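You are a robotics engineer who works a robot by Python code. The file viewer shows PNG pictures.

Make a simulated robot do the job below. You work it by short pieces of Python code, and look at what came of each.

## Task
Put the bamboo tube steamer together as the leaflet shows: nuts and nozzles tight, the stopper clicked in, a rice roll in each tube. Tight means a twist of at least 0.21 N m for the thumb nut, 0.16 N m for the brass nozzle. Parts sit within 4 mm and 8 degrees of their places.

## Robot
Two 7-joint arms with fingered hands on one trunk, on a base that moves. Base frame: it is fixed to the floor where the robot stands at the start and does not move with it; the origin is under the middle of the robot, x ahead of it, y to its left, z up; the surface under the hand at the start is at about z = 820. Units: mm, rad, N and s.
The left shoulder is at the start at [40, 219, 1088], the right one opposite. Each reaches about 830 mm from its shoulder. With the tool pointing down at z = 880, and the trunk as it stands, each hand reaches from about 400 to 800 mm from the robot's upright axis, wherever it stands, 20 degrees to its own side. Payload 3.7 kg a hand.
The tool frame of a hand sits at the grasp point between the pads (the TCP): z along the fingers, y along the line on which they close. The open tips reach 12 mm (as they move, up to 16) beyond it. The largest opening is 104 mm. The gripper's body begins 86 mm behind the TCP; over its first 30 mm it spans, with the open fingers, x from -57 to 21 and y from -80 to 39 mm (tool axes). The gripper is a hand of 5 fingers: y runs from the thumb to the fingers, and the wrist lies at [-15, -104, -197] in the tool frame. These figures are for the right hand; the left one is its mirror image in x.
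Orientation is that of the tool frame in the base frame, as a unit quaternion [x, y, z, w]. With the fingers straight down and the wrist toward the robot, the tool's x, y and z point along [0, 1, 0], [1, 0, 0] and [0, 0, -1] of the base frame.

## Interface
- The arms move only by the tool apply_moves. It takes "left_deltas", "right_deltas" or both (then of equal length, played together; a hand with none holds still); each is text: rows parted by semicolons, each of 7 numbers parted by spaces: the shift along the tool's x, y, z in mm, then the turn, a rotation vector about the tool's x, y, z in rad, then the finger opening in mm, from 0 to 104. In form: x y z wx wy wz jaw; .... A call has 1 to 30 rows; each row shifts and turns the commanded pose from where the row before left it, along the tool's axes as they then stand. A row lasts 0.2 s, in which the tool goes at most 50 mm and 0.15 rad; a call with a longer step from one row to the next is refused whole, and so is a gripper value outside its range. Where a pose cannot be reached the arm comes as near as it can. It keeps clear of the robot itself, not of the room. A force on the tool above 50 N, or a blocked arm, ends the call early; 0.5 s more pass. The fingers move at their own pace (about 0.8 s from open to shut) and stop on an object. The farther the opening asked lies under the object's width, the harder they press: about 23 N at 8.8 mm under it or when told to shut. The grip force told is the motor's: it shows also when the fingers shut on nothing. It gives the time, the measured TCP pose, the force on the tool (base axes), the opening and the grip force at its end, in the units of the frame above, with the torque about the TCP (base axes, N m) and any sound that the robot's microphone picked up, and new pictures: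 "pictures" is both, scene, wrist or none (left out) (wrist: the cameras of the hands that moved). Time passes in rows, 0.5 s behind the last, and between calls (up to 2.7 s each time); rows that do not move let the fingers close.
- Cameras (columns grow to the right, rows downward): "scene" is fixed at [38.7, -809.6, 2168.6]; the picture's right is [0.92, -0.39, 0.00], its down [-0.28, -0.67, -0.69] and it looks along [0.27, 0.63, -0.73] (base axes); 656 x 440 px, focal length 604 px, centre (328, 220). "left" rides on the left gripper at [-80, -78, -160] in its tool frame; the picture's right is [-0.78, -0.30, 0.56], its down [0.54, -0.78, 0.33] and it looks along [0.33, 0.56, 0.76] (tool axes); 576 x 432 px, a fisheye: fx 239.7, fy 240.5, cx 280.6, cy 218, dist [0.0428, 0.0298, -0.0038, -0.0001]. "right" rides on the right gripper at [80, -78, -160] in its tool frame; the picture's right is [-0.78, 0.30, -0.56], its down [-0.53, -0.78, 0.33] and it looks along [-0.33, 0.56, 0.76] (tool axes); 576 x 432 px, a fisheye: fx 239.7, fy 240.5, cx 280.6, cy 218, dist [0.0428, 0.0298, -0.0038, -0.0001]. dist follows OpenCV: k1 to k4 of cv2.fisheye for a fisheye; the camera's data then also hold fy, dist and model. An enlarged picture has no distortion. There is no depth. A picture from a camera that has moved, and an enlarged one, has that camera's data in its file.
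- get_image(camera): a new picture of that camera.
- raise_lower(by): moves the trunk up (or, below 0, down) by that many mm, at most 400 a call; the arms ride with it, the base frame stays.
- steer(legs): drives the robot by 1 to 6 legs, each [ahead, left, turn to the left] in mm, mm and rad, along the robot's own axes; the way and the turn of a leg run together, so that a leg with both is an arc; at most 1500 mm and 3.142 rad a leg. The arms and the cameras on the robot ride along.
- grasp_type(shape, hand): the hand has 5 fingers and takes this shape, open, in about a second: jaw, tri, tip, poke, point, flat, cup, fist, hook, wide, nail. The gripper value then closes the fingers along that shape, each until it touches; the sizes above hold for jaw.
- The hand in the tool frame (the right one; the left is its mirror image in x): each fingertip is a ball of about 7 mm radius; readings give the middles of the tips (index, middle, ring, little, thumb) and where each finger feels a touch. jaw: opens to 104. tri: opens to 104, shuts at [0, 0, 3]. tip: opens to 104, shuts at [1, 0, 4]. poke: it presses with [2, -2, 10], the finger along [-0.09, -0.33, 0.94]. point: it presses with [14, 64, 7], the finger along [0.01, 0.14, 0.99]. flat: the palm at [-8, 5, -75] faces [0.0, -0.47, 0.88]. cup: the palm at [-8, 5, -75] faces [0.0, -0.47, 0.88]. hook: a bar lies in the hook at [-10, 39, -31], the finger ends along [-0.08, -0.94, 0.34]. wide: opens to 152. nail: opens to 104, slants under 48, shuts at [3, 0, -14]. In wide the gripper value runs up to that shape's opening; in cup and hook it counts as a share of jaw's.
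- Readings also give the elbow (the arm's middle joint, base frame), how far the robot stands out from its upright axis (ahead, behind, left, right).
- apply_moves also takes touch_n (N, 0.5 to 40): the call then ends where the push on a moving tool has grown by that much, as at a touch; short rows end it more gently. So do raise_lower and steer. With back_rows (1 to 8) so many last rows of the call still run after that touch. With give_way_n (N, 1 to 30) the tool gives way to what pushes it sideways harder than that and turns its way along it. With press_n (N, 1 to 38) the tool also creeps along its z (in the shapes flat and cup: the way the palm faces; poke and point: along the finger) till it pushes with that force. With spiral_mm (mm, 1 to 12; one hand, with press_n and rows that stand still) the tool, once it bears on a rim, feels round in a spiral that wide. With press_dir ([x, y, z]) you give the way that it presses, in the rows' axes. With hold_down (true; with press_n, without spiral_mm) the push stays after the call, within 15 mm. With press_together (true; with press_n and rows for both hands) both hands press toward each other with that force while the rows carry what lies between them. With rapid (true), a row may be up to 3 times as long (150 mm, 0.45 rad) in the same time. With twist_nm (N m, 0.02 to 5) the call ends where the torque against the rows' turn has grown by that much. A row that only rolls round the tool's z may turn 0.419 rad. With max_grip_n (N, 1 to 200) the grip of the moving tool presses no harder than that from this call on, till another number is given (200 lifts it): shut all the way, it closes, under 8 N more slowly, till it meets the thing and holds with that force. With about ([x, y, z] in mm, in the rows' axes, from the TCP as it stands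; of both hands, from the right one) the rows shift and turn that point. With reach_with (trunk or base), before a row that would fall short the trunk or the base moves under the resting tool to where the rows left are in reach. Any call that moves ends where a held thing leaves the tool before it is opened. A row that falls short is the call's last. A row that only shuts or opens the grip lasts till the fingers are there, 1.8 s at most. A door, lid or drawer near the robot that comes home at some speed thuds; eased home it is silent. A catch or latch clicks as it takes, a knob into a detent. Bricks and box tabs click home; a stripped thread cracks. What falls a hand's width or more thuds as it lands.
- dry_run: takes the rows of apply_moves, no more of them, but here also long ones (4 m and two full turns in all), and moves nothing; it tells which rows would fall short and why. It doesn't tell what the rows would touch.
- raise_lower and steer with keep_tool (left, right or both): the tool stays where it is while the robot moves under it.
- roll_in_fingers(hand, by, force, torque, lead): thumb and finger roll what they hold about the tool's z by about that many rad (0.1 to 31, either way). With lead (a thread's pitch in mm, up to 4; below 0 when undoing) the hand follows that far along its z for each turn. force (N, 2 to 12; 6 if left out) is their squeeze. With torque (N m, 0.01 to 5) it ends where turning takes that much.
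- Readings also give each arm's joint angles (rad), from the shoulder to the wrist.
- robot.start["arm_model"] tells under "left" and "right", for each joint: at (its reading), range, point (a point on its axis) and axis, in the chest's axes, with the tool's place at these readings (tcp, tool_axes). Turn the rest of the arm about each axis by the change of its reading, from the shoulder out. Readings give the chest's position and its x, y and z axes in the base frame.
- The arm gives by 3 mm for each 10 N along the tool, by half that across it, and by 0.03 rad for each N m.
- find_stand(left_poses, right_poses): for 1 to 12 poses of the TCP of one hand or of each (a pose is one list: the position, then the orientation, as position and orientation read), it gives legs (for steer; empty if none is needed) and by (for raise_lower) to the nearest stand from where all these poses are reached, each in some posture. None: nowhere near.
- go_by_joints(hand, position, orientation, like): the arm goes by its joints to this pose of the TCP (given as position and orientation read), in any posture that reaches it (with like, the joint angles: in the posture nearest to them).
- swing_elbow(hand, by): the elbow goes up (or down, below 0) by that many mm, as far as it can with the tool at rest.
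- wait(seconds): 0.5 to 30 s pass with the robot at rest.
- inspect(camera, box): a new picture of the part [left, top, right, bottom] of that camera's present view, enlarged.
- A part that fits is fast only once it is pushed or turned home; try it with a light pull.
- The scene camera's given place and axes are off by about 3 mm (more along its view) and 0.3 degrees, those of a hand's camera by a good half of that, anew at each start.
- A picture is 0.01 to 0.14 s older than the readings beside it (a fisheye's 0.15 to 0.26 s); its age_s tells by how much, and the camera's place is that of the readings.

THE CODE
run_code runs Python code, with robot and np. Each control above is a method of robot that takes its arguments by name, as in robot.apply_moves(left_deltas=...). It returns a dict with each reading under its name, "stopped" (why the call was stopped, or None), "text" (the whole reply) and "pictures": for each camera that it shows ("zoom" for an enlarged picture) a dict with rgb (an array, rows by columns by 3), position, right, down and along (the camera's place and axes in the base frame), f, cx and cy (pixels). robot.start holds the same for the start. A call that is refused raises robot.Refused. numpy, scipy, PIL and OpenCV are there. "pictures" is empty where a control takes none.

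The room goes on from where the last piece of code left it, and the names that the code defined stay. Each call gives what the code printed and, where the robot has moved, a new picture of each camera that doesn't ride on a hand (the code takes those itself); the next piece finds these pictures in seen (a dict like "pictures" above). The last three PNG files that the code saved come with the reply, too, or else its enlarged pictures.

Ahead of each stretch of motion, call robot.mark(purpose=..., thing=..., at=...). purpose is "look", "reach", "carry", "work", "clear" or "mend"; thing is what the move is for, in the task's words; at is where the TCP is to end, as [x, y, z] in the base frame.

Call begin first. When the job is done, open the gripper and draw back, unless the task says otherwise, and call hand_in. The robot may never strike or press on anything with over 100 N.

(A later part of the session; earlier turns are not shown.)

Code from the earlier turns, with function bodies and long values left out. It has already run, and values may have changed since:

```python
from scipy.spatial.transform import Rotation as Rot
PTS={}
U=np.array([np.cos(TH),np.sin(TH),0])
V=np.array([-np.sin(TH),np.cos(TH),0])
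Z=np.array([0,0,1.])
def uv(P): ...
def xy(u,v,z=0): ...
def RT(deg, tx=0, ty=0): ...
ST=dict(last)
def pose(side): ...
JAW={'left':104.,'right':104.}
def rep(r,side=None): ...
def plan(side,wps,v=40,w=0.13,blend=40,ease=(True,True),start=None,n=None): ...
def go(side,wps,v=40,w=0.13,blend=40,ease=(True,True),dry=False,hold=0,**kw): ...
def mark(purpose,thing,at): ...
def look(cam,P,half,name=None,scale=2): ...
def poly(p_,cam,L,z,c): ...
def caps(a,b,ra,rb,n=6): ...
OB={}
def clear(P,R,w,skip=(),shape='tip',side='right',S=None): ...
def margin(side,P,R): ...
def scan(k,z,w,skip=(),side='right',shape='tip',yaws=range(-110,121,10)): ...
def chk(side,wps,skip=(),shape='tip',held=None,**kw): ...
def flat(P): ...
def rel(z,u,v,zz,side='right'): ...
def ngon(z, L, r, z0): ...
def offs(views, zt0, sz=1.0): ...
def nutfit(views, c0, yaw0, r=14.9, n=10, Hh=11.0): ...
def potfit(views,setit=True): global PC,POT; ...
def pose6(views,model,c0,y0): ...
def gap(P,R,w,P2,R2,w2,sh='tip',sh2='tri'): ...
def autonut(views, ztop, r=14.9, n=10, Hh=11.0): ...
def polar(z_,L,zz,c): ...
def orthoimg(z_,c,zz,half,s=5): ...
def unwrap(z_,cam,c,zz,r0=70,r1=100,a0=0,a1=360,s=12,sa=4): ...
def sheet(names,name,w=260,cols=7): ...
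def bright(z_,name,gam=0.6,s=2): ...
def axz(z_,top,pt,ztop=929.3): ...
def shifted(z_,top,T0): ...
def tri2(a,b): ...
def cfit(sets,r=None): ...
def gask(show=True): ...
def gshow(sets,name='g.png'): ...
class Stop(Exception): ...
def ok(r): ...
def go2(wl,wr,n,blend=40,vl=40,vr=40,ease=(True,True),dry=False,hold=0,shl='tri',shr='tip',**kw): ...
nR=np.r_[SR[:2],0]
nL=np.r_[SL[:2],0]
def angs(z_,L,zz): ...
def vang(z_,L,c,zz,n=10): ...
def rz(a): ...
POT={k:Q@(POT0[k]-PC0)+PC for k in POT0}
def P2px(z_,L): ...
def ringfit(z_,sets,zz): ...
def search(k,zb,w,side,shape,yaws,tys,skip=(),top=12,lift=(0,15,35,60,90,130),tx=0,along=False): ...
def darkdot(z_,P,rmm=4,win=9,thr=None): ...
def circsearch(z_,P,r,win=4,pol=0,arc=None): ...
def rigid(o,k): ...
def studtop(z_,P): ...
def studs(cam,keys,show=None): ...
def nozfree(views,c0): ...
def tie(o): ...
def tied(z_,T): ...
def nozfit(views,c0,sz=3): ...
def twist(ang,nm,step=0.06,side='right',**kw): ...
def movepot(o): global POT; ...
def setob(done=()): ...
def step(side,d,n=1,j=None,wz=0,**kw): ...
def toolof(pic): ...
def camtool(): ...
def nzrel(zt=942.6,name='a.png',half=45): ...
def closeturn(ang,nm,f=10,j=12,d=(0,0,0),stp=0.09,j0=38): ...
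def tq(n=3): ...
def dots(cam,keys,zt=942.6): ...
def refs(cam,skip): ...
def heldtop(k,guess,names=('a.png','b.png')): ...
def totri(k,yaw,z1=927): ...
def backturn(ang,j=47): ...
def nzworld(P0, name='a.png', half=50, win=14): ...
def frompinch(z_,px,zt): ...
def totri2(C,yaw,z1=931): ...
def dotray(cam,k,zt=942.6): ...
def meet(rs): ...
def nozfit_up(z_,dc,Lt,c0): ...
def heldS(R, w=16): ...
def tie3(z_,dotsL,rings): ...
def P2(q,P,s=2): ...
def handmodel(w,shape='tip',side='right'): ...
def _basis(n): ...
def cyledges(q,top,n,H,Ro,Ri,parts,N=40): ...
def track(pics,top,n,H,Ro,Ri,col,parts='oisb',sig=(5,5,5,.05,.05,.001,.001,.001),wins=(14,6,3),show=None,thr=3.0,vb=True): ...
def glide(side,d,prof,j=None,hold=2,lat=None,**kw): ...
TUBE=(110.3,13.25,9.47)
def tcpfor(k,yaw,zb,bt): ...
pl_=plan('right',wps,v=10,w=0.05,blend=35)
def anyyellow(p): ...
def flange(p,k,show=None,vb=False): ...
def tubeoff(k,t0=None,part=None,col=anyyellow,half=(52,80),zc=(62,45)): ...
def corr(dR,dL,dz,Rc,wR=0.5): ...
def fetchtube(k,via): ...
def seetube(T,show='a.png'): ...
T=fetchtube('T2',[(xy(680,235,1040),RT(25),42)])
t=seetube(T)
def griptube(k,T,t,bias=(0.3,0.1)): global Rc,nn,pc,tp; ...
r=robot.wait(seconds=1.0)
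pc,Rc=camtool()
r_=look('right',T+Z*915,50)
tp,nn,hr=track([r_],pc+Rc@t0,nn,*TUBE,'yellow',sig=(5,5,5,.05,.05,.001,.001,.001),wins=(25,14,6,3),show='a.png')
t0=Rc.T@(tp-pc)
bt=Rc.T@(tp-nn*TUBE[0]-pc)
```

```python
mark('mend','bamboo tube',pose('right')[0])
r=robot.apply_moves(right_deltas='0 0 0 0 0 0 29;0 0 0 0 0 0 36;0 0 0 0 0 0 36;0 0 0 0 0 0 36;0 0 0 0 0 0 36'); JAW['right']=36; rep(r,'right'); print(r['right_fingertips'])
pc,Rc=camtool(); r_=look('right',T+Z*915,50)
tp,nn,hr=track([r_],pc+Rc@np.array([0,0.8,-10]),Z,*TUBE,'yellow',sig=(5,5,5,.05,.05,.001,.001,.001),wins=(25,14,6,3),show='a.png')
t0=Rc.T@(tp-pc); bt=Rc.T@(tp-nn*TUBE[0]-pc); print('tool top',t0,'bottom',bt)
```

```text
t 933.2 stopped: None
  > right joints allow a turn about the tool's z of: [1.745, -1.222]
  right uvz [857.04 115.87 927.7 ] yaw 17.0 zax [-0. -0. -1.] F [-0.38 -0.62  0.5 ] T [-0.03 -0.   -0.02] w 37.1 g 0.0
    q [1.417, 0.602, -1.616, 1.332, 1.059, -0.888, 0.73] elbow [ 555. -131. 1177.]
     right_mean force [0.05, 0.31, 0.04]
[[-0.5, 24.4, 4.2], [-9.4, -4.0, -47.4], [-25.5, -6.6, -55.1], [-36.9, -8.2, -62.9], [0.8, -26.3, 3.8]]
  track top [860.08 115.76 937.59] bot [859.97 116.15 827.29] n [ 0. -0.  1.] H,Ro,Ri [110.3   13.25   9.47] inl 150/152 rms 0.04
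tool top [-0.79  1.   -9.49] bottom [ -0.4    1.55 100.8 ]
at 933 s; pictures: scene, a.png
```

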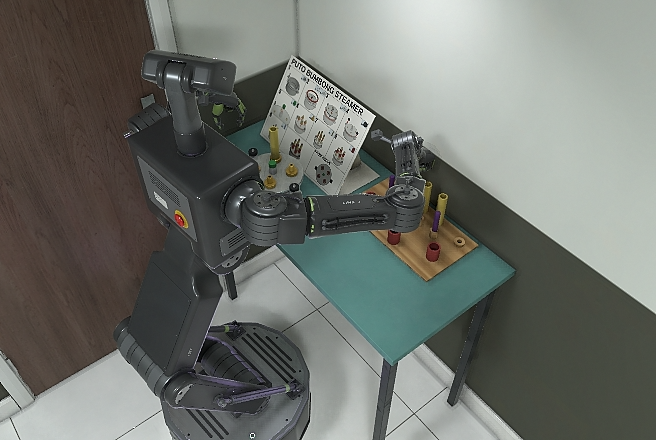

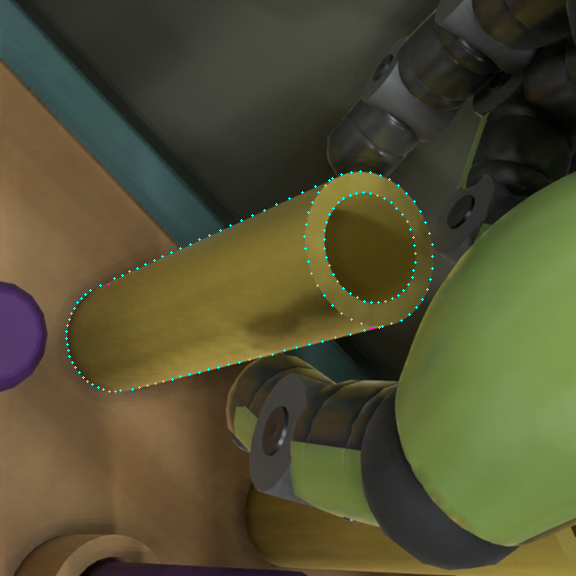

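```python
ok(glide('right',(-2.0,0.5,0.3),[1,1],hold=2))
t=seetube(T)
```

```text
t 934.1 stopped: None
  > right joints allow a turn about the tool's z of: [1.745, -1.222]
  right uvz [859.46 112.61 928.7 ] yaw 17.0 zax [-0. -0. -1.] F [-0.58  0.16  0.8 ] T [-0.06  0.01  0.03] w 37.1 g 0.0
    q [1.415, 0.606, -1.614, 1.33, 1.063, -0.887, 0.723] elbow [ 554. -135. 1175.]
     right_mean force [-0.3, -0.17, 0.19]
  track top [858.37 114.82 937.29] bot [858.23 115.06 826.99] n [ 0. -0.  1.] H,Ro,Ri [110.3   13.25   9.47] inl 151/151 rms 0.05
tool [ 1.73  0.92 -9.88] camTCP [857.94 112.88 927.41]
at 934 s; pictures: scene, a.png
```

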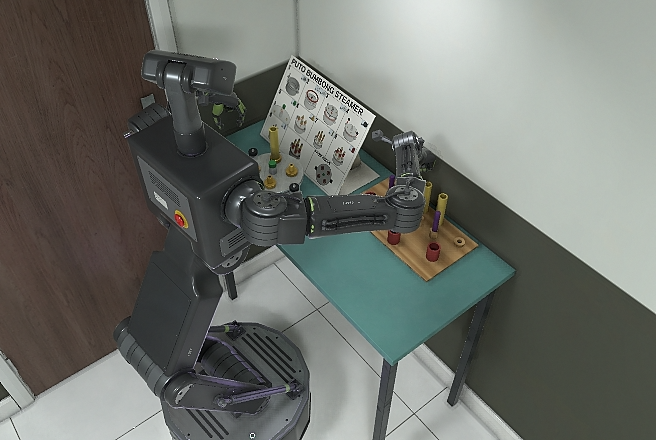

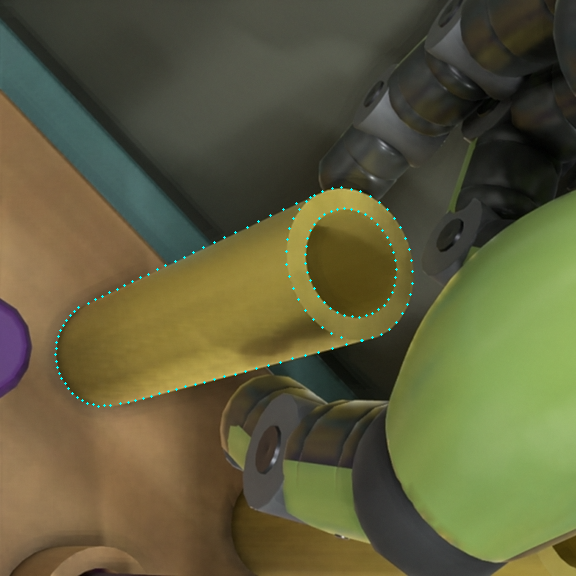

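```python
def heldtube(t0,show=None,wins=(20,10,5,3)):
    pc,Rc=camtool(); r_=look('right',pc+Rc@np.array([0,0,25]),50)
    tp,nn,hr=track([r_],pc+Rc@np.array(t0),-Rc[:,2],*TUBE,anyyellow,sig=(5,5,5,.05,.05,.001,.001,.001),wins=wins,show=show)
    t0=Rc.T@(tp-pc); bt=Rc.T@(tp-nn*TUBE[0]-pc); print('tool top',t0,'bottom',bt); return t0,bt
r=robot.apply_moves(right_deltas='0 0 0 0 0 0 14',max_grip_n=8); JAW['right']=14; rep(r,'right'); print(r['right_fingertips'])
t0,bt=heldtube(t,'a.png')
```

```text
t 935.0 stopped: None
  > right joints allow a turn about the tool's z of: [1.745, -1.222]
  right uvz [859.7  112.34 928.7 ] yaw 17.0 zax [-0. -0. -1.] F [ 0.3  -0.81  0.4 ] T [ 0.01  0.02 -0.02] w 21.4 g 4.7
    q [1.415, 0.606, -1.614, 1.33, 1.063, -0.887, 0.723] elbow [ 555. -134. 1178.]
     right_mean force [0.07, -0.3, 0.0]
     right_touch [[5.1, 10.3, 4.5], None, None, None, [5.9, -10.3, 3.0]]
[[-0.7, 14.6, 2.8], [-9.4, -4.0, -47.4], [-24.4, -7.5, -56.1], [-35.7, -8.3, -62.5], [0.4, -16.0, 2.2]]
  track top [856.32 117.3  937.69] bot [858.45 115.38 827.42] n [-0.02  0.02  1.  ] H,Ro,Ri [110.3   13.25   9.47] inl 145/148 rms 0.04
tool top [  4.97  -0.41 -10.25] bottom [  2.63   1.69 100.01]
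at 935 s; pictures: scene, a.png
```

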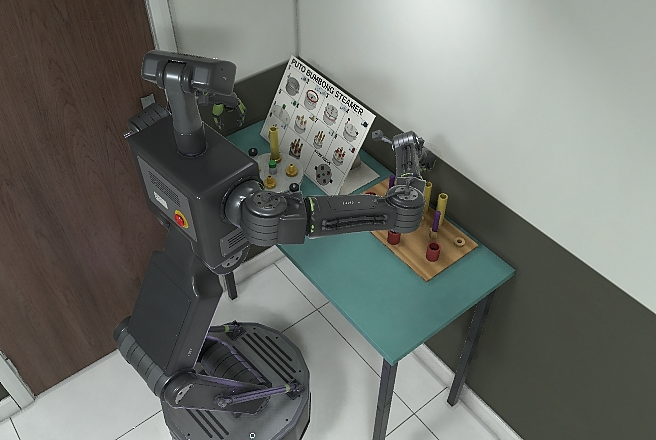

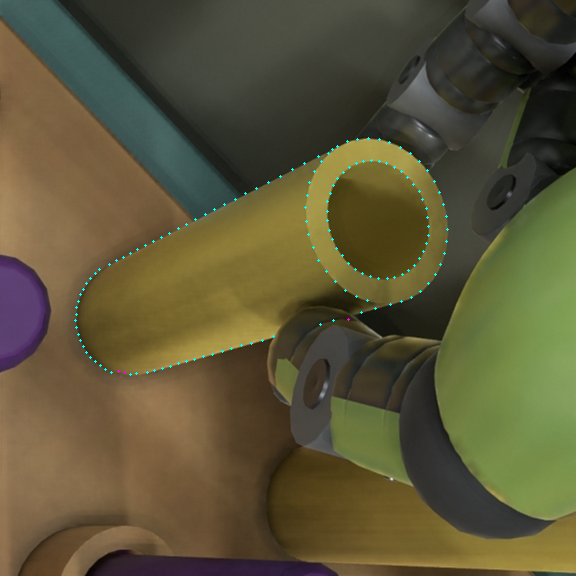

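```python
r=robot.apply_moves(right_deltas='0 0 0 0 0 0 36;0 0 0 0 0 0 36;0 0 0 0 0 0 36;0 0 0 0 0 0 36;0 0 0 0 0 0 36'); JAW['right']=36; rep(r,'right'); print(r['right_fingertips'])
r_=look('right',T+Z*900,90,'b.png')
t0,bt=heldtube([2.5,1,-10],'a.png',wins=(30,14,6,3))
```

```text
t 937.0 stopped: None
  > right joints allow a turn about the tool's z of: [1.745, -1.222]
  right uvz [859.56 112.58 928.7 ] yaw 17.0 zax [-0. -0. -1.] F [ 0.53 -0.35  0.2 ] T [ 0.    0.   -0.02] w 35.4 g 0.0
    q [1.415, 0.606, -1.614, 1.33, 1.063, -0.887, 0.723] elbow [ 552. -133. 1177.]
     right_mean force [0.18, -0.14, 0.1]
[[0.1, 24.3, 4.0], [-8.7, -4.8, -46.9], [-24.4, -6.8, -55.2], [-36.1, -8.0, -61.8], [0.3, -24.4, 3.0]]
  track top [858.87 114.33 937.25] bot [858.71 114.55 826.95] n [ 0. -0.  1.] H,Ro,Ri [110.3   13.25   9.47] inl 150/151 rms 0.04
tool top [ 1.2   1.21 -9.85] bottom [  1.54   1.75 100.45]
at 937 s; pictures: scene, b.png, a.png
```

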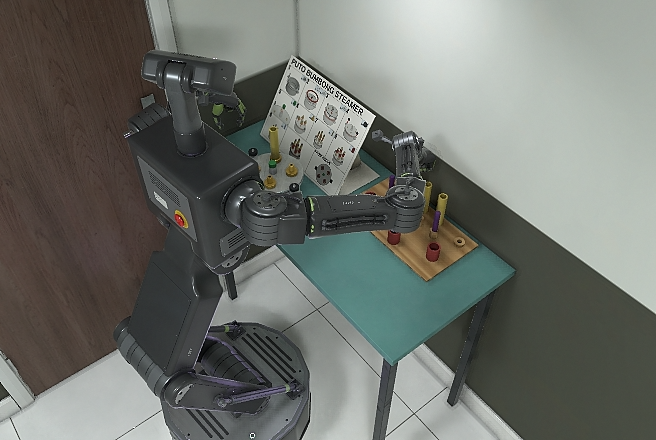

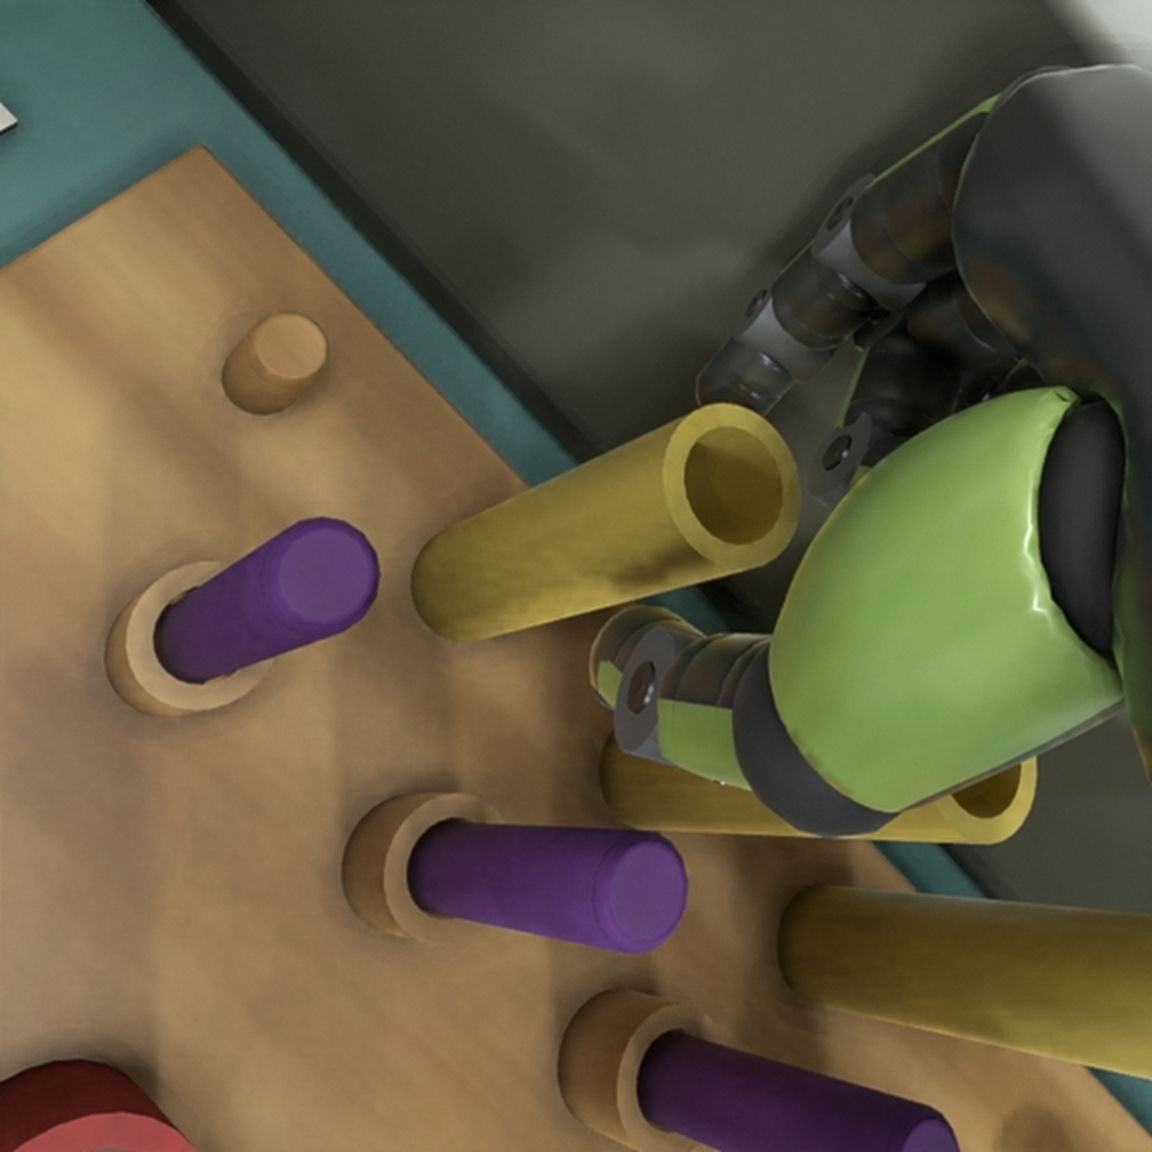

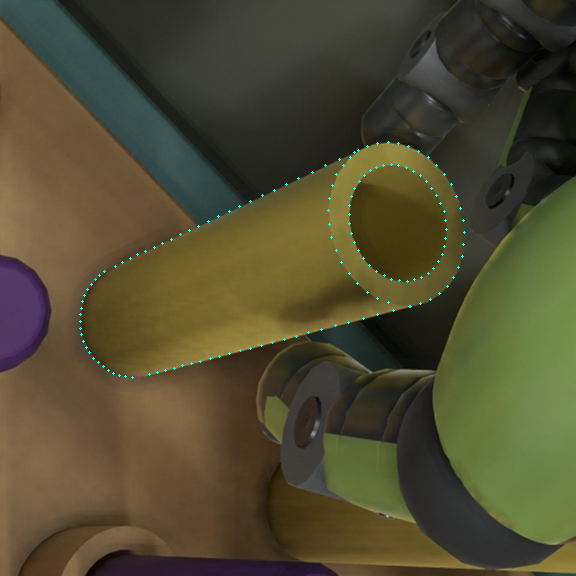

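```python
PTS['T2']=xy(859.3,115.2,937.8); PTS['T3']=xy(859.3,51.6,937.8); PTS['T4']=xy(859.5,-12.2,937.8)
for k in('T2','T3','T4'): OB[k]=[(PTS[k],13.4)]
OB['peg1']=[(xy(859.4,180.3,856),8)]
for k in('T2','T3','T4'): scan(k,928,42,shape='tri',yaws=range(-70,61,5))
for k in('T2',): 
    search(k,924.5,42,'right','tri',range(-60,41,10),(-15,-10,-5,0,5,10,15),top=30)
```

```text
T2 right -60:-1wall(0.38) -55:7T3(0.43) -50:10T3(0.48) -45:9wall(0.51) -40:8wall(0.55) -35:6leaf(0.58) -30:4wall(0.60) -25:1wall(0.64) -20:-2wall(0.66) 40:-2wall(0.59)
T3 right -60:-1wall(0.44) -55:7T4(0.49) -50:10T4(0.51) -45:9wall(0.52) -40:8wall(0.58) -35:6wall(0.60) -30:4wall(0.62) -25:1wall(0.68) -20:-2wall(0.70) 40:-2wall(0.60)
T4 right -60:-1wall(0.46) -55:9wall(0.51) -50:11wall(0.54) -45:9wall(0.54) -40:7wall(0.60) -35:6wall(0.64) -30:3wall(0.64) -25:1wall(0.70) -20:-2wall(0.73) 40:-2wall(0.56)
T2 right 12.4 wall y-40 t10 m0.64 | 11.6 T3 y-40 t15 m0.65 | 10.1 T3 y-50 t0 m0.48 | 10.0 wall y-40 t5 m0.57 | 9.4 wall y-30 t15 m0.75 | 8.7 T3 y-50 t5 m0.52 | 7.7 wall y-40 t0 m0.55 | 7.6 wall y-30 t10 m0.69 | 7.6 wall y-50 t-5 m0.39 | 7.2 T3 y-50 t10 m0.58 | 6.0 wall y40 t-15 m0.70 | 5.7 wall y-30 t5 m0.66 | 5.5 wall y-40 t-5 m0.48 | 5.2 T3 y-50 t15 m0.57 | 3.7 wall y-30 t0 m0.61 | 3.4 wall y40 t-10 m0.67 | 3.3 wall y-40 t-10 m0.39 | 2.7 T3 y-60 t5 m0.47 | 2.3 wall y-20 t15 m0.75 | 1.6 T3 y-60 t10 m0.48 | 1.2 wall y-40 t-15 m0.29 | 1.1 wall y-20 t10 m0.72 | 0.8 wall y40 t-5 m0.63 | 0.4 wall y30 t-15 m0.71 | -0.2 wall y-20 t5 m0.69 | -0.3 T3 y-60 t15 m0.53 | -0.8 wall y-60 t0 m0.38
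at 937 s; pictures: none, as the robot has not moved
```

```python
T=np.r_[PTS['T2'][:2],0]; p,R=pose('right'); YT=-43
A=T+Z*964-U*17
wps=[(p+Z*27,R,38),(A,RT(YT),42)]
pl_=plan('right',wps,v=10,w=0.05,blend=6); print('clear',min((clear(q,S_,j,('T2',)),uv(q).round()) for q,S_,j in pl_), clear(A,RT(YT),104,(),'tri'))
mark('reach','bamboo tube',T+Z*928)
r=ok(go('right',wps,v=[12,20],w=0.14,blend=6))
r=robot.grasp_type(shape='tri',hand='right'); JAW['right']=104; rep(r,'right')
r=ok(go('right',[(A+U*3,RT(YT),50),(T+Z*962-U*6,RT(YT),43),(T+Z*955-U*1,RT(YT),43)],v=[1.2,5,5],blend=3,hold=3))
t=seetube(T)
```

```text
Traceback (most recent call last):
  File "code320", line 4, in <module>
    pl_=plan('right',wps,v=10,w=0.05,blend=6); print('clear',min((clear(q,S_,j,('T2',)),uv(q).round()) for q,S_,j in pl_), clear(A,RT(YT),104,(),'tri'))
                                                             ~~~^^^^^^^^^^^^^^^^^^^^^^^^^^^^^^^^^^^^^^^^^^^^^^^^^^^^^^^^^
ValueError: The truth value of an array with more than one element is ambiguous. Use a.any() or a.all()
at 937 s; pictures: none, as the robot has not moved
```

```python
def pathclear(wps,skip=(),shape='tri',blend=40,i0=0,i1=None,S=None,start=None):
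    pl_=plan('right',wps,v=8,w=0.05,blend=blend,start=start)[i0:i1]
    o=[(clear(q,S_,j,skip,shape,'right',S),uv(q).round()) for q,S_,j in pl_]; m=min(o,key=lambda x:x[0][0]); print('  path clear %.1f %s at'%m[0],m[1]); return m[0][0]
c=pathclear(wps,('T2',),'tip',6); print(clear(A,RT(YT),104,(),'tri')); assert c>4
mark('reach','bamboo tube',T+Z*928)
r=ok(go('right',wps,v=[12,20],w=0.14,blend=6))
r=robot.grasp_type(shape='tri',hand='right'); JAW['right']=104; rep(r,'right')
r=ok(go('right',[(A+U*3,RT(YT),50),(T+Z*962-U*6,RT(YT),43),(T+Z*955-U*1,RT(YT),43)],v=[1.2,5,5],blend=3,hold=3))
t=seetube(T)
```

```text
path clear 7.6 wall at [860. 113. 932.]
(np.float64(13.712146363906573), 'wall')
t 940.3 stopped: None
  > right joints allow a turn about the tool's z of: [0.873, -2.443]
  right uvz [842.51 115.83 963.3 ] yaw -42.9 zax [ 0.  0. -1.] F [-0.48  0.13  0.3 ] T [ 0.03 -0.01 -0.03] w 41.1 g 0.0
    q [1.487, 0.368, -1.618, 1.267, 0.885, -1.6, 1.784] elbow [ 580.  -62. 1192.]
t 941.2 stopped: None
  right uvz [842.41 115.85 963.3 ] yaw -42.9 zax [ 0.  0. -1.] F [-0.32 -0.02  0.8 ] T [ 0.01 -0.    0.01] w 93.4 g 0.1
    q [1.487, 0.368, -1.618, 1.267, 0.883, -1.6, 1.784] elbow [ 580.  -62. 1192.]
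t 943.6 stopped: None
  > right joints allow a turn about the tool's z of: [0.698, -2.269]
  right uvz [857.43 115.76 953.7 ] yaw -43.4 zax [ 0.  0. -1.] F [0.  0.  0.1] T [-0.02  0.01 -0.04] w 43.6 g 0.1
    q [1.471, 0.328, -1.616, 1.164, 0.874, -1.56, 1.745] elbow [ 584.  -48. 1188.]
     right_mean force [0.35, -0.19, 0.35]
  track top [861.66 114.67 939.63] bot [861.96 114.67 829.33] n [-0. -0.  1.] H,Ro,Ri [110.3   13.25   9.47] inl 137/142 rms 0.06
tool [ 1.43  2.15 16.14] camTCP [859.07 115.09 955.76]
at 944 s; pictures: scene, a.png
```

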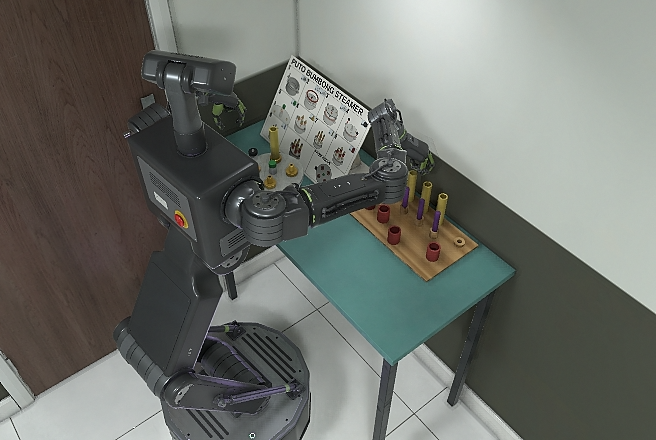

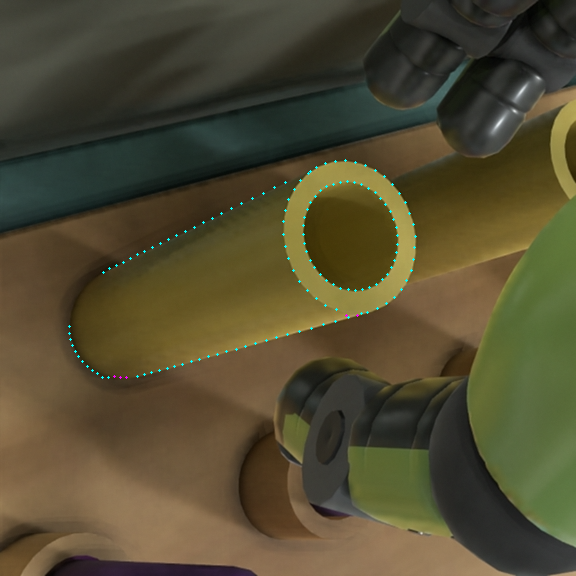

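```python
def griptube(k,T,t,f=8):
    ok(glide('right',(t[0]-0.2,t[1]-1.0,t[2]+9.5),[5,9,9,4],lat=[2,1],hold=2))
    t=seetube(T,None)
    assert abs(t[0])<2.5 and abs(t[1]-1)<2.5,t
    r=robot.apply_moves(right_deltas='0 0 0 0 0 0 12;0 0 0 0 0 0 12',max_grip_n=f); JAW['right']=12; rep(r,'right'); print(r['right_fingertips'])
    OB.pop(k,None); return heldtube([0,1,t[2]],'a.png')
t0,bt=griptube('T2',T,t)
```

```text
t 945.0 stopped: None
  > right joints allow a turn about the tool's z of: [0.698, -2.269]
  right uvz [861.36 115.72 928.2 ] yaw -43.4 zax [ 0. -0. -1.] F [ 0.7  -0.09 -0.8 ] T [-0.02  0.01 -0.03] w 43.3 g 0.1
    q [1.428, 0.312, -1.625, 1.122, 0.845, -1.518, 1.752] elbow [ 582.  -44. 1173.]
     right_mean force [0.01, 0.39, -0.31]
  track top [860.83 114.   938.11] bot [861.13 114.33 827.81] n [-0. -0.  1.] H,Ro,Ri [110.3   13.25   9.47] inl 130/144 rms 0.07
tool [ 0.16  0.38 -8.89] camTCP [860.47 114.16 929.22]
t 946.3 stopped: None
  > right joints allow a turn about the tool's z of: [0.698, -2.269]
  right uvz [861.31 115.94 928.1 ] yaw -43.4 zax [ 0. -0. -1.] F [-0.01  0.73 -0.2 ] T [ 0.01 -0.02  0.  ] w 20.2 g 7.7
    q [1.428, 0.312, -1.625, 1.122, 0.845, -1.518, 1.752] elbow [ 582.  -44. 1173.]
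     right_mean force [0.31, -0.09, 0.0]
     right_touch [[5.0, 12.1, 3.3], [-6.2, 12.5, 3.9], None, None, [-0.6, -11.9, 2.5]]
[[7.7, 16.2, 3.8], [-9.1, 17.4, 4.0], [-25.2, -7.2, -60.6], [-36.0, -8.2, -67.6], [-0.6, -16.3, 1.8]]
  track top [861.31 113.   939.  ] bot [859.08 115.21 828.75] n [ 0.02 -0.02  1.  ] H,Ro,Ri [110.3   13.25   9.47] inl 139/146 rms 0.10
tool top [-0.37  1.6  -9.89] bottom [ -0.71  -1.56 100.36]
at 946 s; pictures: scene, a.png
```

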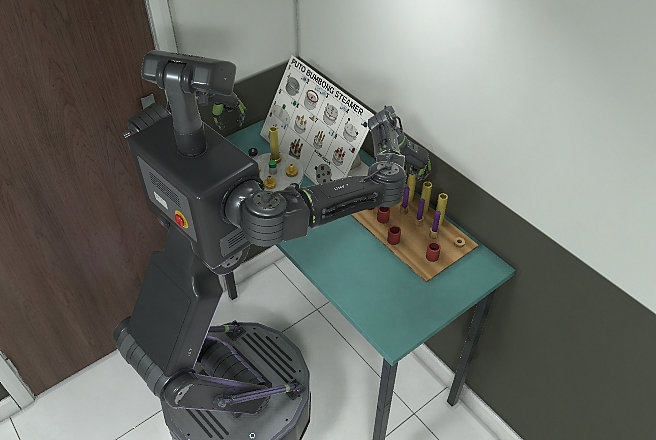

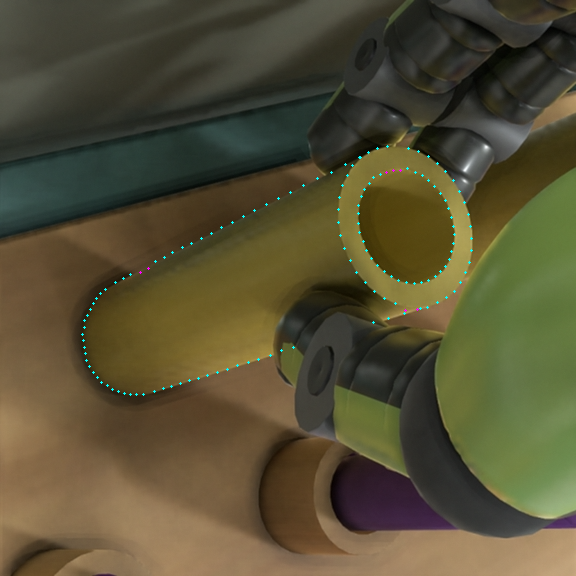

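```python
def heldpart(bt,r): return np.array([[*(np.array(bt)*s),r] for s in np.linspace(0,1-0.1,12)])
def carrytube(k,yaw,via,tx=-2.3,zb=950):
    p,R=pose('right'); Rk=RT(yaw,tx); b=np.array([bt[0],1.3+np.sin(np.radians(tx))*100,bt[2]])
    E=np.r_[POT[k][:2],zb]-Rk@b; mark('carry','bamboo tube',E-Z*(zb-920))
    wps=[(p+Z*38,R),(p+Z*136-U*10-V*5,R)]+via+[(np.r_[E[:2],1067],Rk),(E,Rk)]
    c1=pathclear(wps,(),'tri',35,S=handmodel(22,'tri')); c2=pathclear(wps,(),'tri',35,i0=12,i1=-3,S=heldpart(b,13.3)); print('  gap',gap(E,Rk,22,*pose('left'),40,'tri'))
    assert min(c1,c2)>4
    return ok(go('right',wps,v=[12,30]+[36]*(len(via)+1)+[8],w=0.14,blend=35,hold=3))
carrytube('P4',52,[(xy(700,165,1068),RT(-10,-1)),(xy(545,345,1068),RT(38,-2))])
```

```text
path clear 7.4 wall at [861. 116. 932.]
  path clear 18.1 P4 at [ 507.  439. 1064.]
  gap 84.98028092788749
t 952.4 stopped: None
  > right joints allow a turn about the tool's z of: [0.873, -2.269]
  right uvz [ 502.51  443.48 1052.2 ] yaw 52.1 zax [ 0.03  0.03 -1.  ] F [-0.06  0.54  0.1 ] T [-0.01  0.04  0.  ] w 21.4 g 8.3
    q [1.679, -0.084, -1.555, 1.92, 1.014, -1.312, 1.3] elbow [ 575.   81. 1254.]
     right_mean force [-0.12, 0.12, -0.3]
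     right_touch [[6.5, 12.3, 3.1], [-5.7, 12.3, 2.5], None, None, [-0.3, -11.2, 2.3]]
at 952 s; pictures: scene
```

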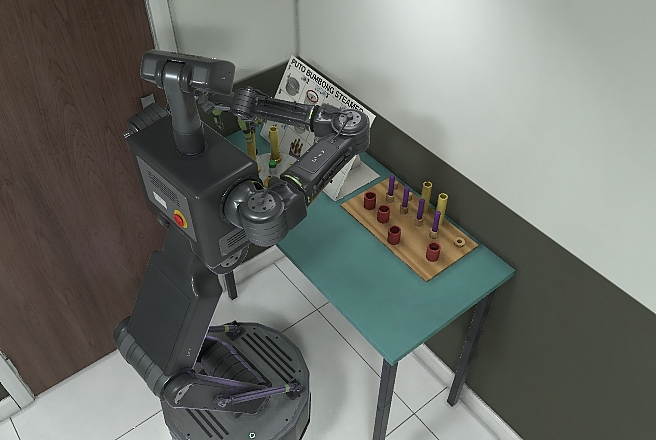

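```python
def tubeoff(k,t0,part=None,col=anyyellow,half=(52,80),zc=(62,45),b0=None,useL=True):
    global nR,nL
    part=part or TUBE; S_=np.r_[POT[k][:2],942.5]; pc,Rc=camtool()
    r_=look('right',S_+Z*zc[0],half[0],'a.png'); l_=look('left',S_+Z*zc[1],half[1],'b.png')
    tp,nR,hr=track([r_],pc+Rc@t0,Z,*part,col,sig=(5,5,5,.05,.05,.001,.001,.001),wins=(22,12,6,3)); b=tp-nR*part[0]
    f,fr=flange(r_,k); print('  R: flange',uv(f),round(fr,2),'bottom-flange',uv(b-f),'tool top',Rc.T@(tp-pc),'n',(uv(nR)*57.3).round(1))
    dl=b-f; nL=nR
    if useL:
        tl,nL,hr=track([l_],tp,nR,*part,col,sig=(5,5,1.5,.05,.05,.001,.001,.001)); bl=tl-nL*part[0]
        g,gr=flange(l_,k); dl=bl-g; print('  L: flange',uv(g),round(gr,2),'bottom-flange',uv(dl),'n',(uv(nL)*57.3).round(1))
    return b-f,dl,Rc,r_,l_,Rc.T@(tp-pc)
dR,dL,Rc,r_,l_,t0=tubeoff('P4',t0)
```

```text
track top [ 503.81  442.23 1063.15] bot [502.32 444.59 952.88] n [ 0.01 -0.02  1.  ] H,Ro,Ri [110.3   13.25   9.47] inl 137/140 rms 0.07
  R: flange [506.23 444.59 920.1 ] 18.1 bottom-flange [-3.91 -0.   32.78] tool top [-0.95  1.67 -9.61] n [ 0.8 -1.2 57.3]
  track top [ 502.57  442.99 1063.33] bot [501.7  445.41 953.06] n [ 0.01 -0.02  1.  ] H,Ro,Ri [110.3   13.25   9.47] inl 111/137 rms 0.12
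  L: flange [505.64 445.25 920.1 ] 18.46 bottom-flange [-3.95  0.16 32.96] n [ 0.5 -1.3 57.3]
at 952 s; pictures: a.png, b.png
```

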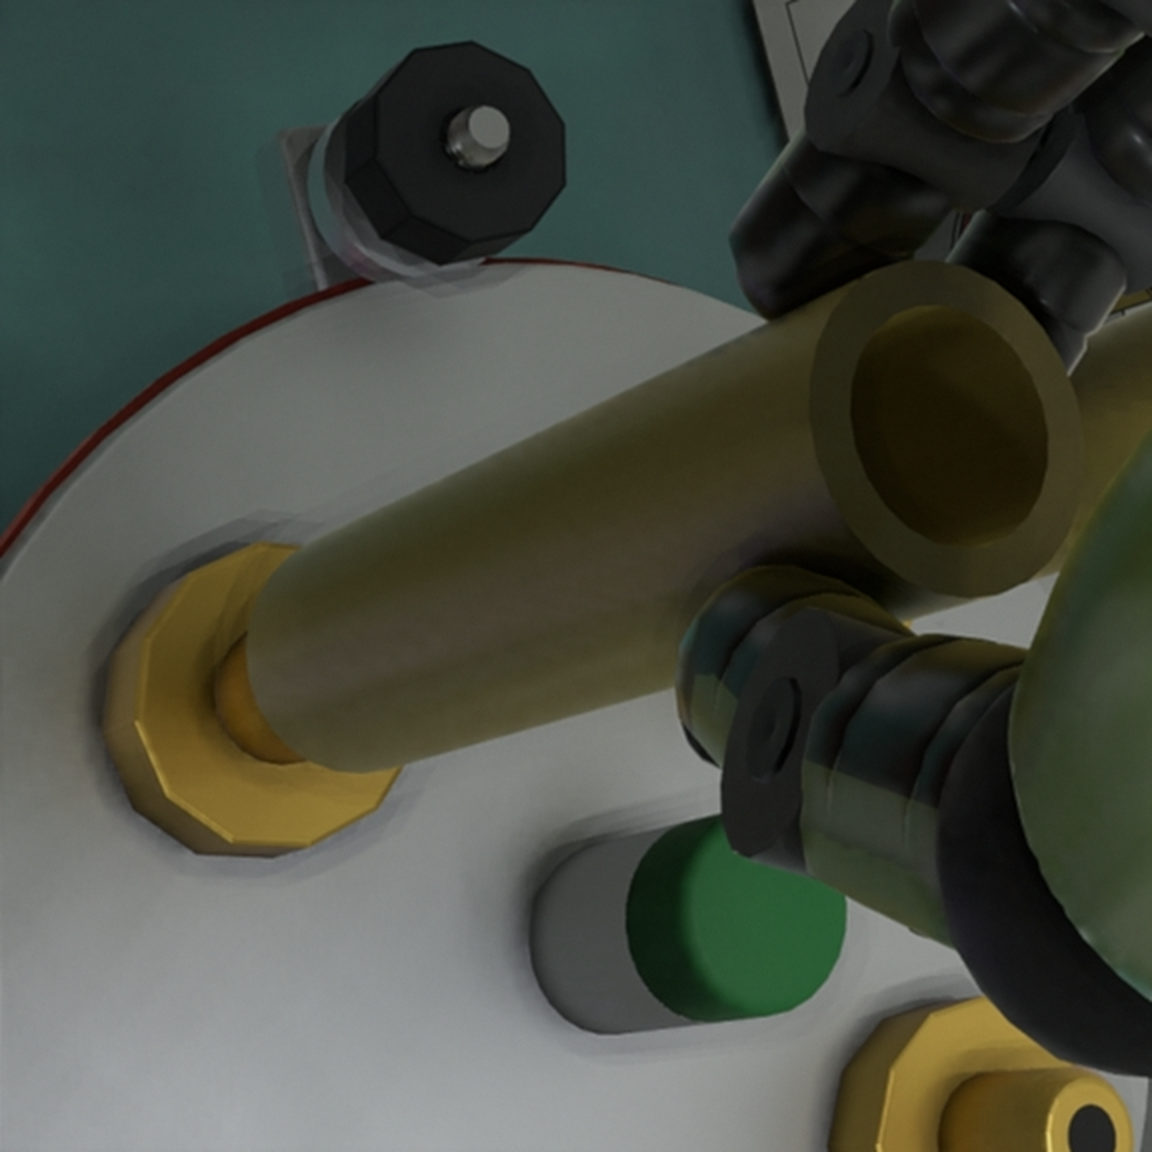

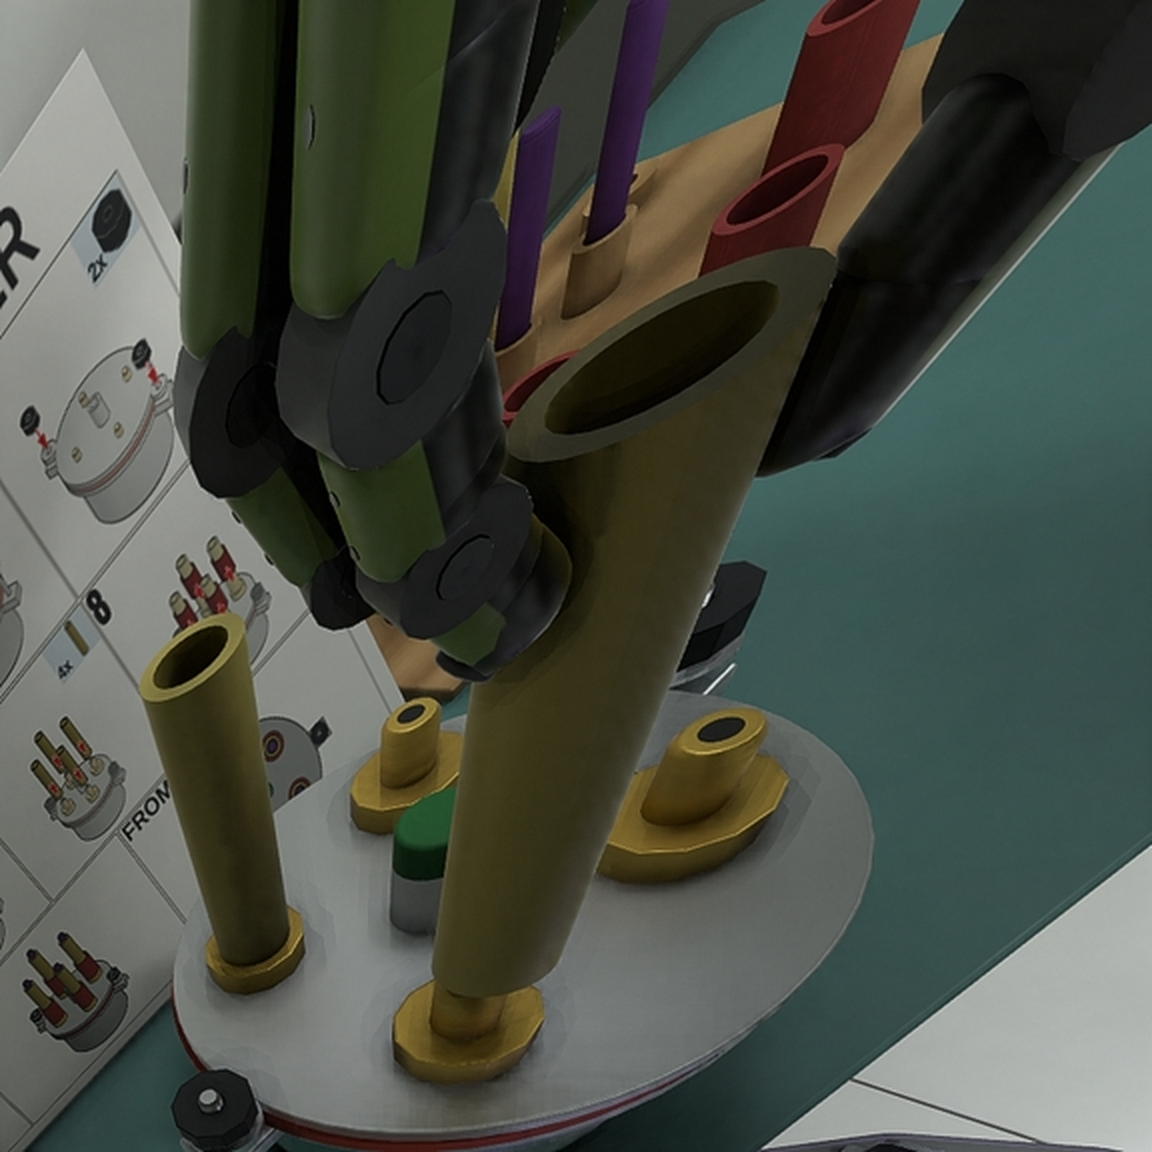

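```python
def lineup(d,n,dz,L=100.5,hold=3,prof=(0.4,0.4,0.2)):
    """d: offset of the part's lower end from its place; n: its axis; shift and straighten about that end"""
    p,R=pose('right'); n=n/np.linalg.norm(n); w=np.cross(n,Z); Q=Rot.from_rotvec(w).as_matrix()
    sh=-np.r_[d[:2],dz]+(Q@n-n)*L
    dt=R.T@sh; wt=R.T@w
    rw=['%.3f %.3f %.3f %.5f %.5f %.5f %g'%(*(dt*a),*(wt*a),JAW['right']) for a in prof]+['0 0 0 0 0 0 %g'%JAW['right']]*hold
    return ok(rep(robot.apply_moves(right_deltas=';'.join(rw)),'right'))
lineup((dR+dL)/2,(nR+nL)/2,7.8)
dR,dL,Rc,r_,l_,t0=tubeoff('P4',t0)
```

```text
t 953.7 stopped: None
  > right joints allow a turn about the tool's z of: [0.873, -2.269]
  right uvz [ 504.95  447.06 1044.5 ] yaw 52.1 zax [ 0.03  0.01 -1.  ] F [-1.29 -0.16 -0.8 ] T [-0.01  0.01 -0.01] w 21.7 g 8.2
    q [1.672, -0.099, -1.573, 1.894, 1.011, -1.312, 1.285] elbow [ 573.   86. 1251.]
     right_mean force [0.03, 0.3, 0.01]
     right_touch [[5.8, 11.8, 2.9], [-5.1, 12.0, 2.5], None, None, [1.3, -12.6, 2.1]]
  track top [ 506.71  446.79 1054.6 ] bot [507.87 446.96 944.31] n [-0.01 -0.    1.  ] H,Ro,Ri [110.3   13.25   9.47] inl 140/142 rms 0.06
  R: flange [506.6  446.73 920.1 ] 18.09 bottom-flange [ 1.27  0.23 24.21] tool top [-0.28  1.31 -9.6 ] n [-0.6 -0.1 57.3]
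  track top [ 505.01  445.4  1054.99] bot [506.95 445.56 944.71] n [-0.02 -0.    1.  ] H,Ro,Ri [110.3   13.25   9.47] inl 116/141 rms 0.14
  L: flange [505.92 445.02 920.1 ] 18.28 bottom-flange [ 1.03  0.55 24.61] n [-1.  -0.1 57.3]
at 954 s; pictures: scene, a.png, b.png
```

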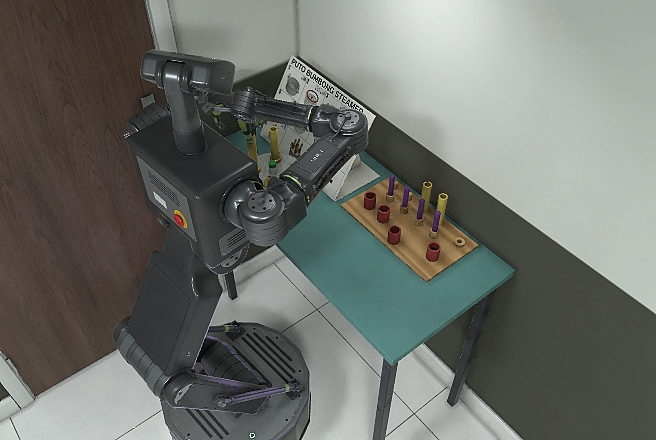

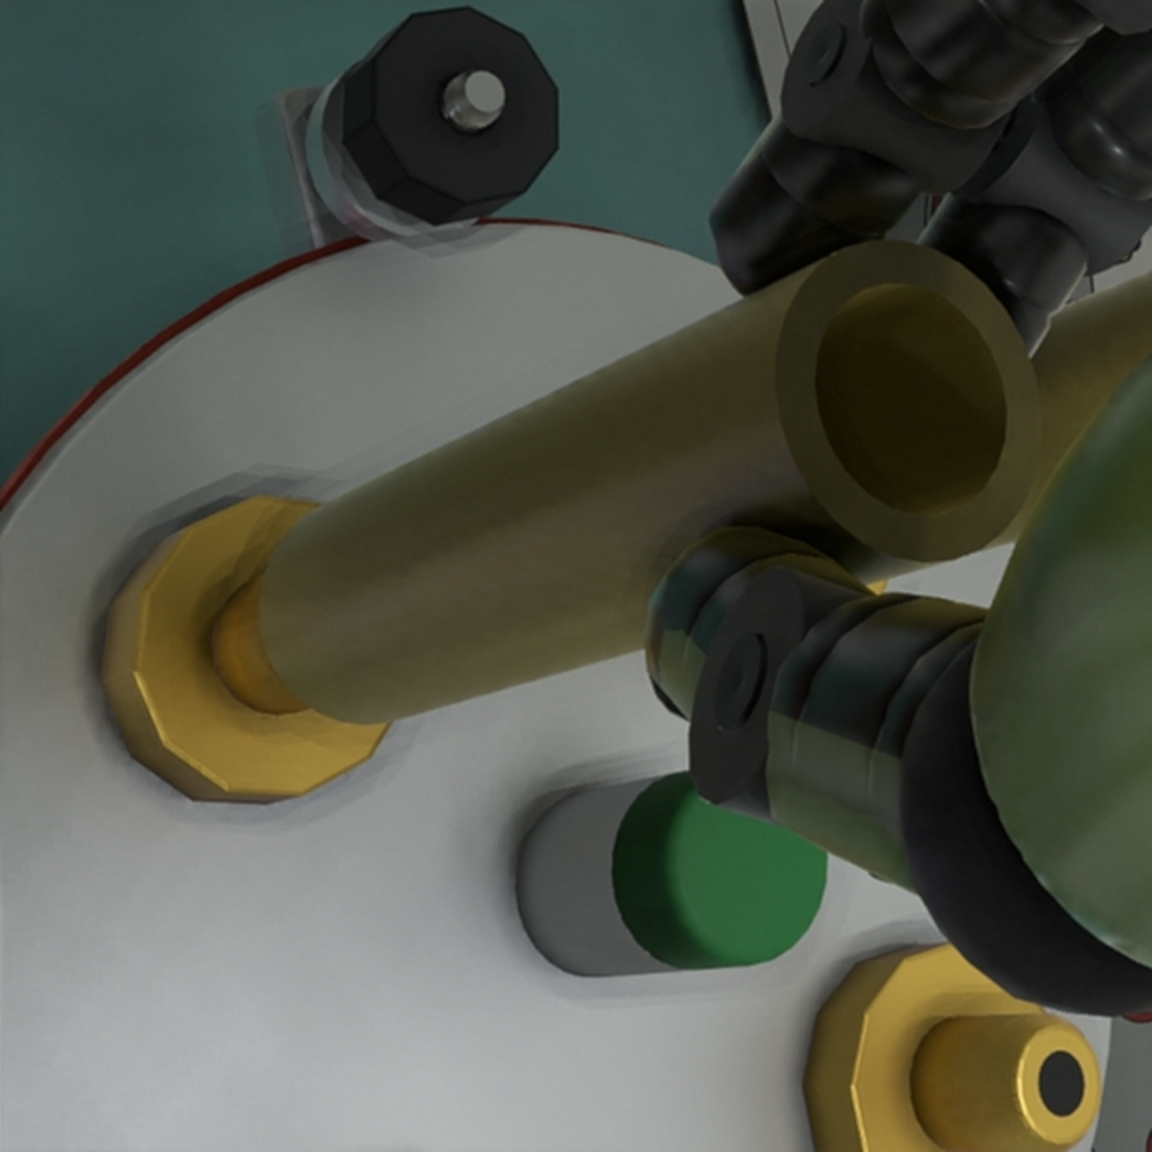

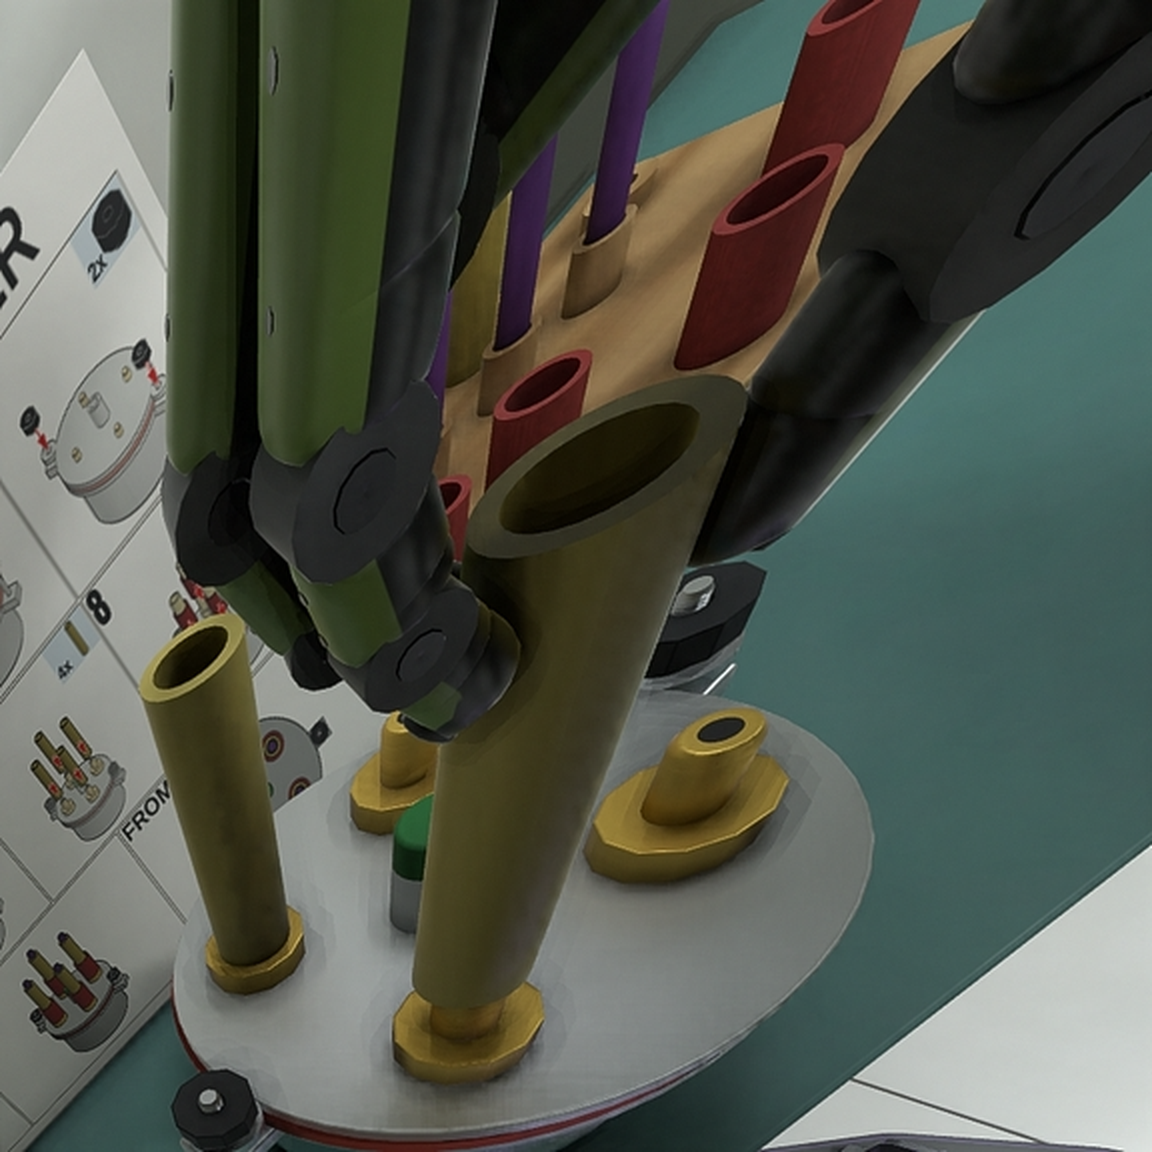

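```python
def lower(d,dz,prof,touch=3.0,lat=(1,),hold=0):
    p,R=pose('right'); prof=np.array(prof,float); prof/=prof.sum(); lat=np.array(list(lat)+[0]*(len(prof)-len(lat)),float); lat/=lat.sum()
    rw=['%.3f %.3f %.3f 0 0 0 %g'%(*(R.T@np.r_[-d[:2]*a,-dz*b]),JAW['right']) for a,b in zip(lat,prof)]+['0 0 0 0 0 0 %g'%JAW['right']]*hold
    kw={'touch_n':touch} if touch else {}
    return rep(robot.apply_moves(right_deltas=';'.join(rw),**kw),'right')
r=lower((dR+dL)/2*0.85,26.5,[0.7,2,3,4,4,4,3,2.3,1.5,1,1])
dR,dL,Rc,r_,l_,t0=tubeoff('P4',t0,zc=(45,35))
```

```text
t 956.7 stopped: stopped in row 11 (right hand): the force on the tool changed by as much as was asked; the commanded pose now lies on the row's line, as far along as the tool got
  > right joints allow a turn about the tool's z of: [0.873, -2.269]
  > stopped in row 11 (right hand): the force on the tool changed by as much as was asked; the commanded pose now lies on the row's line, as far along as the tool got
  right uvz [ 504.88  445.31 1019.8 ] yaw 52.1 zax [ 0.03  0.01 -1.  ] F [1.44 0.33 1.6 ] T [ 0.01 -0.02 -0.01] w 21.9 g 8.1
    q [1.59, -0.103, -1.593, 1.899, 0.93, -1.328, 1.285] elbow [ 575.   88. 1225.]
     right_touch [[6.9, 12.0, 2.5], [-6.2, 12.2, 3.6], None, None, [0.1, -11.9, 2.5]]
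  track top [ 503.78  446.26 1028.76] bot [504.62 446.19 918.47] n [-0.01  0.    1.  ] H,Ro,Ri [110.3   13.25   9.47] inl 131/145 rms 0.08
  R: flange [503.83 446.29 920.1 ] 17.96 bottom-flange [ 0.8  -0.1  -1.63] tool top [ -0.53   1.22 -10.19] n [-0.4  0.  57.3]
  track top [ 503.19  447.3  1029.44] bot [504.04 447.1  919.14] n [-0.01  0.    1.  ] H,Ro,Ri [110.3   13.25   9.47] inl 41/99 rms 0.13
  L: flange [505.85 445.05 920.1 ] 18.52 bottom-flange [-1.81  2.05 -0.96] n [-0.4  0.1 57.3]
at 957 s; pictures: scene, a.png, b.png
```

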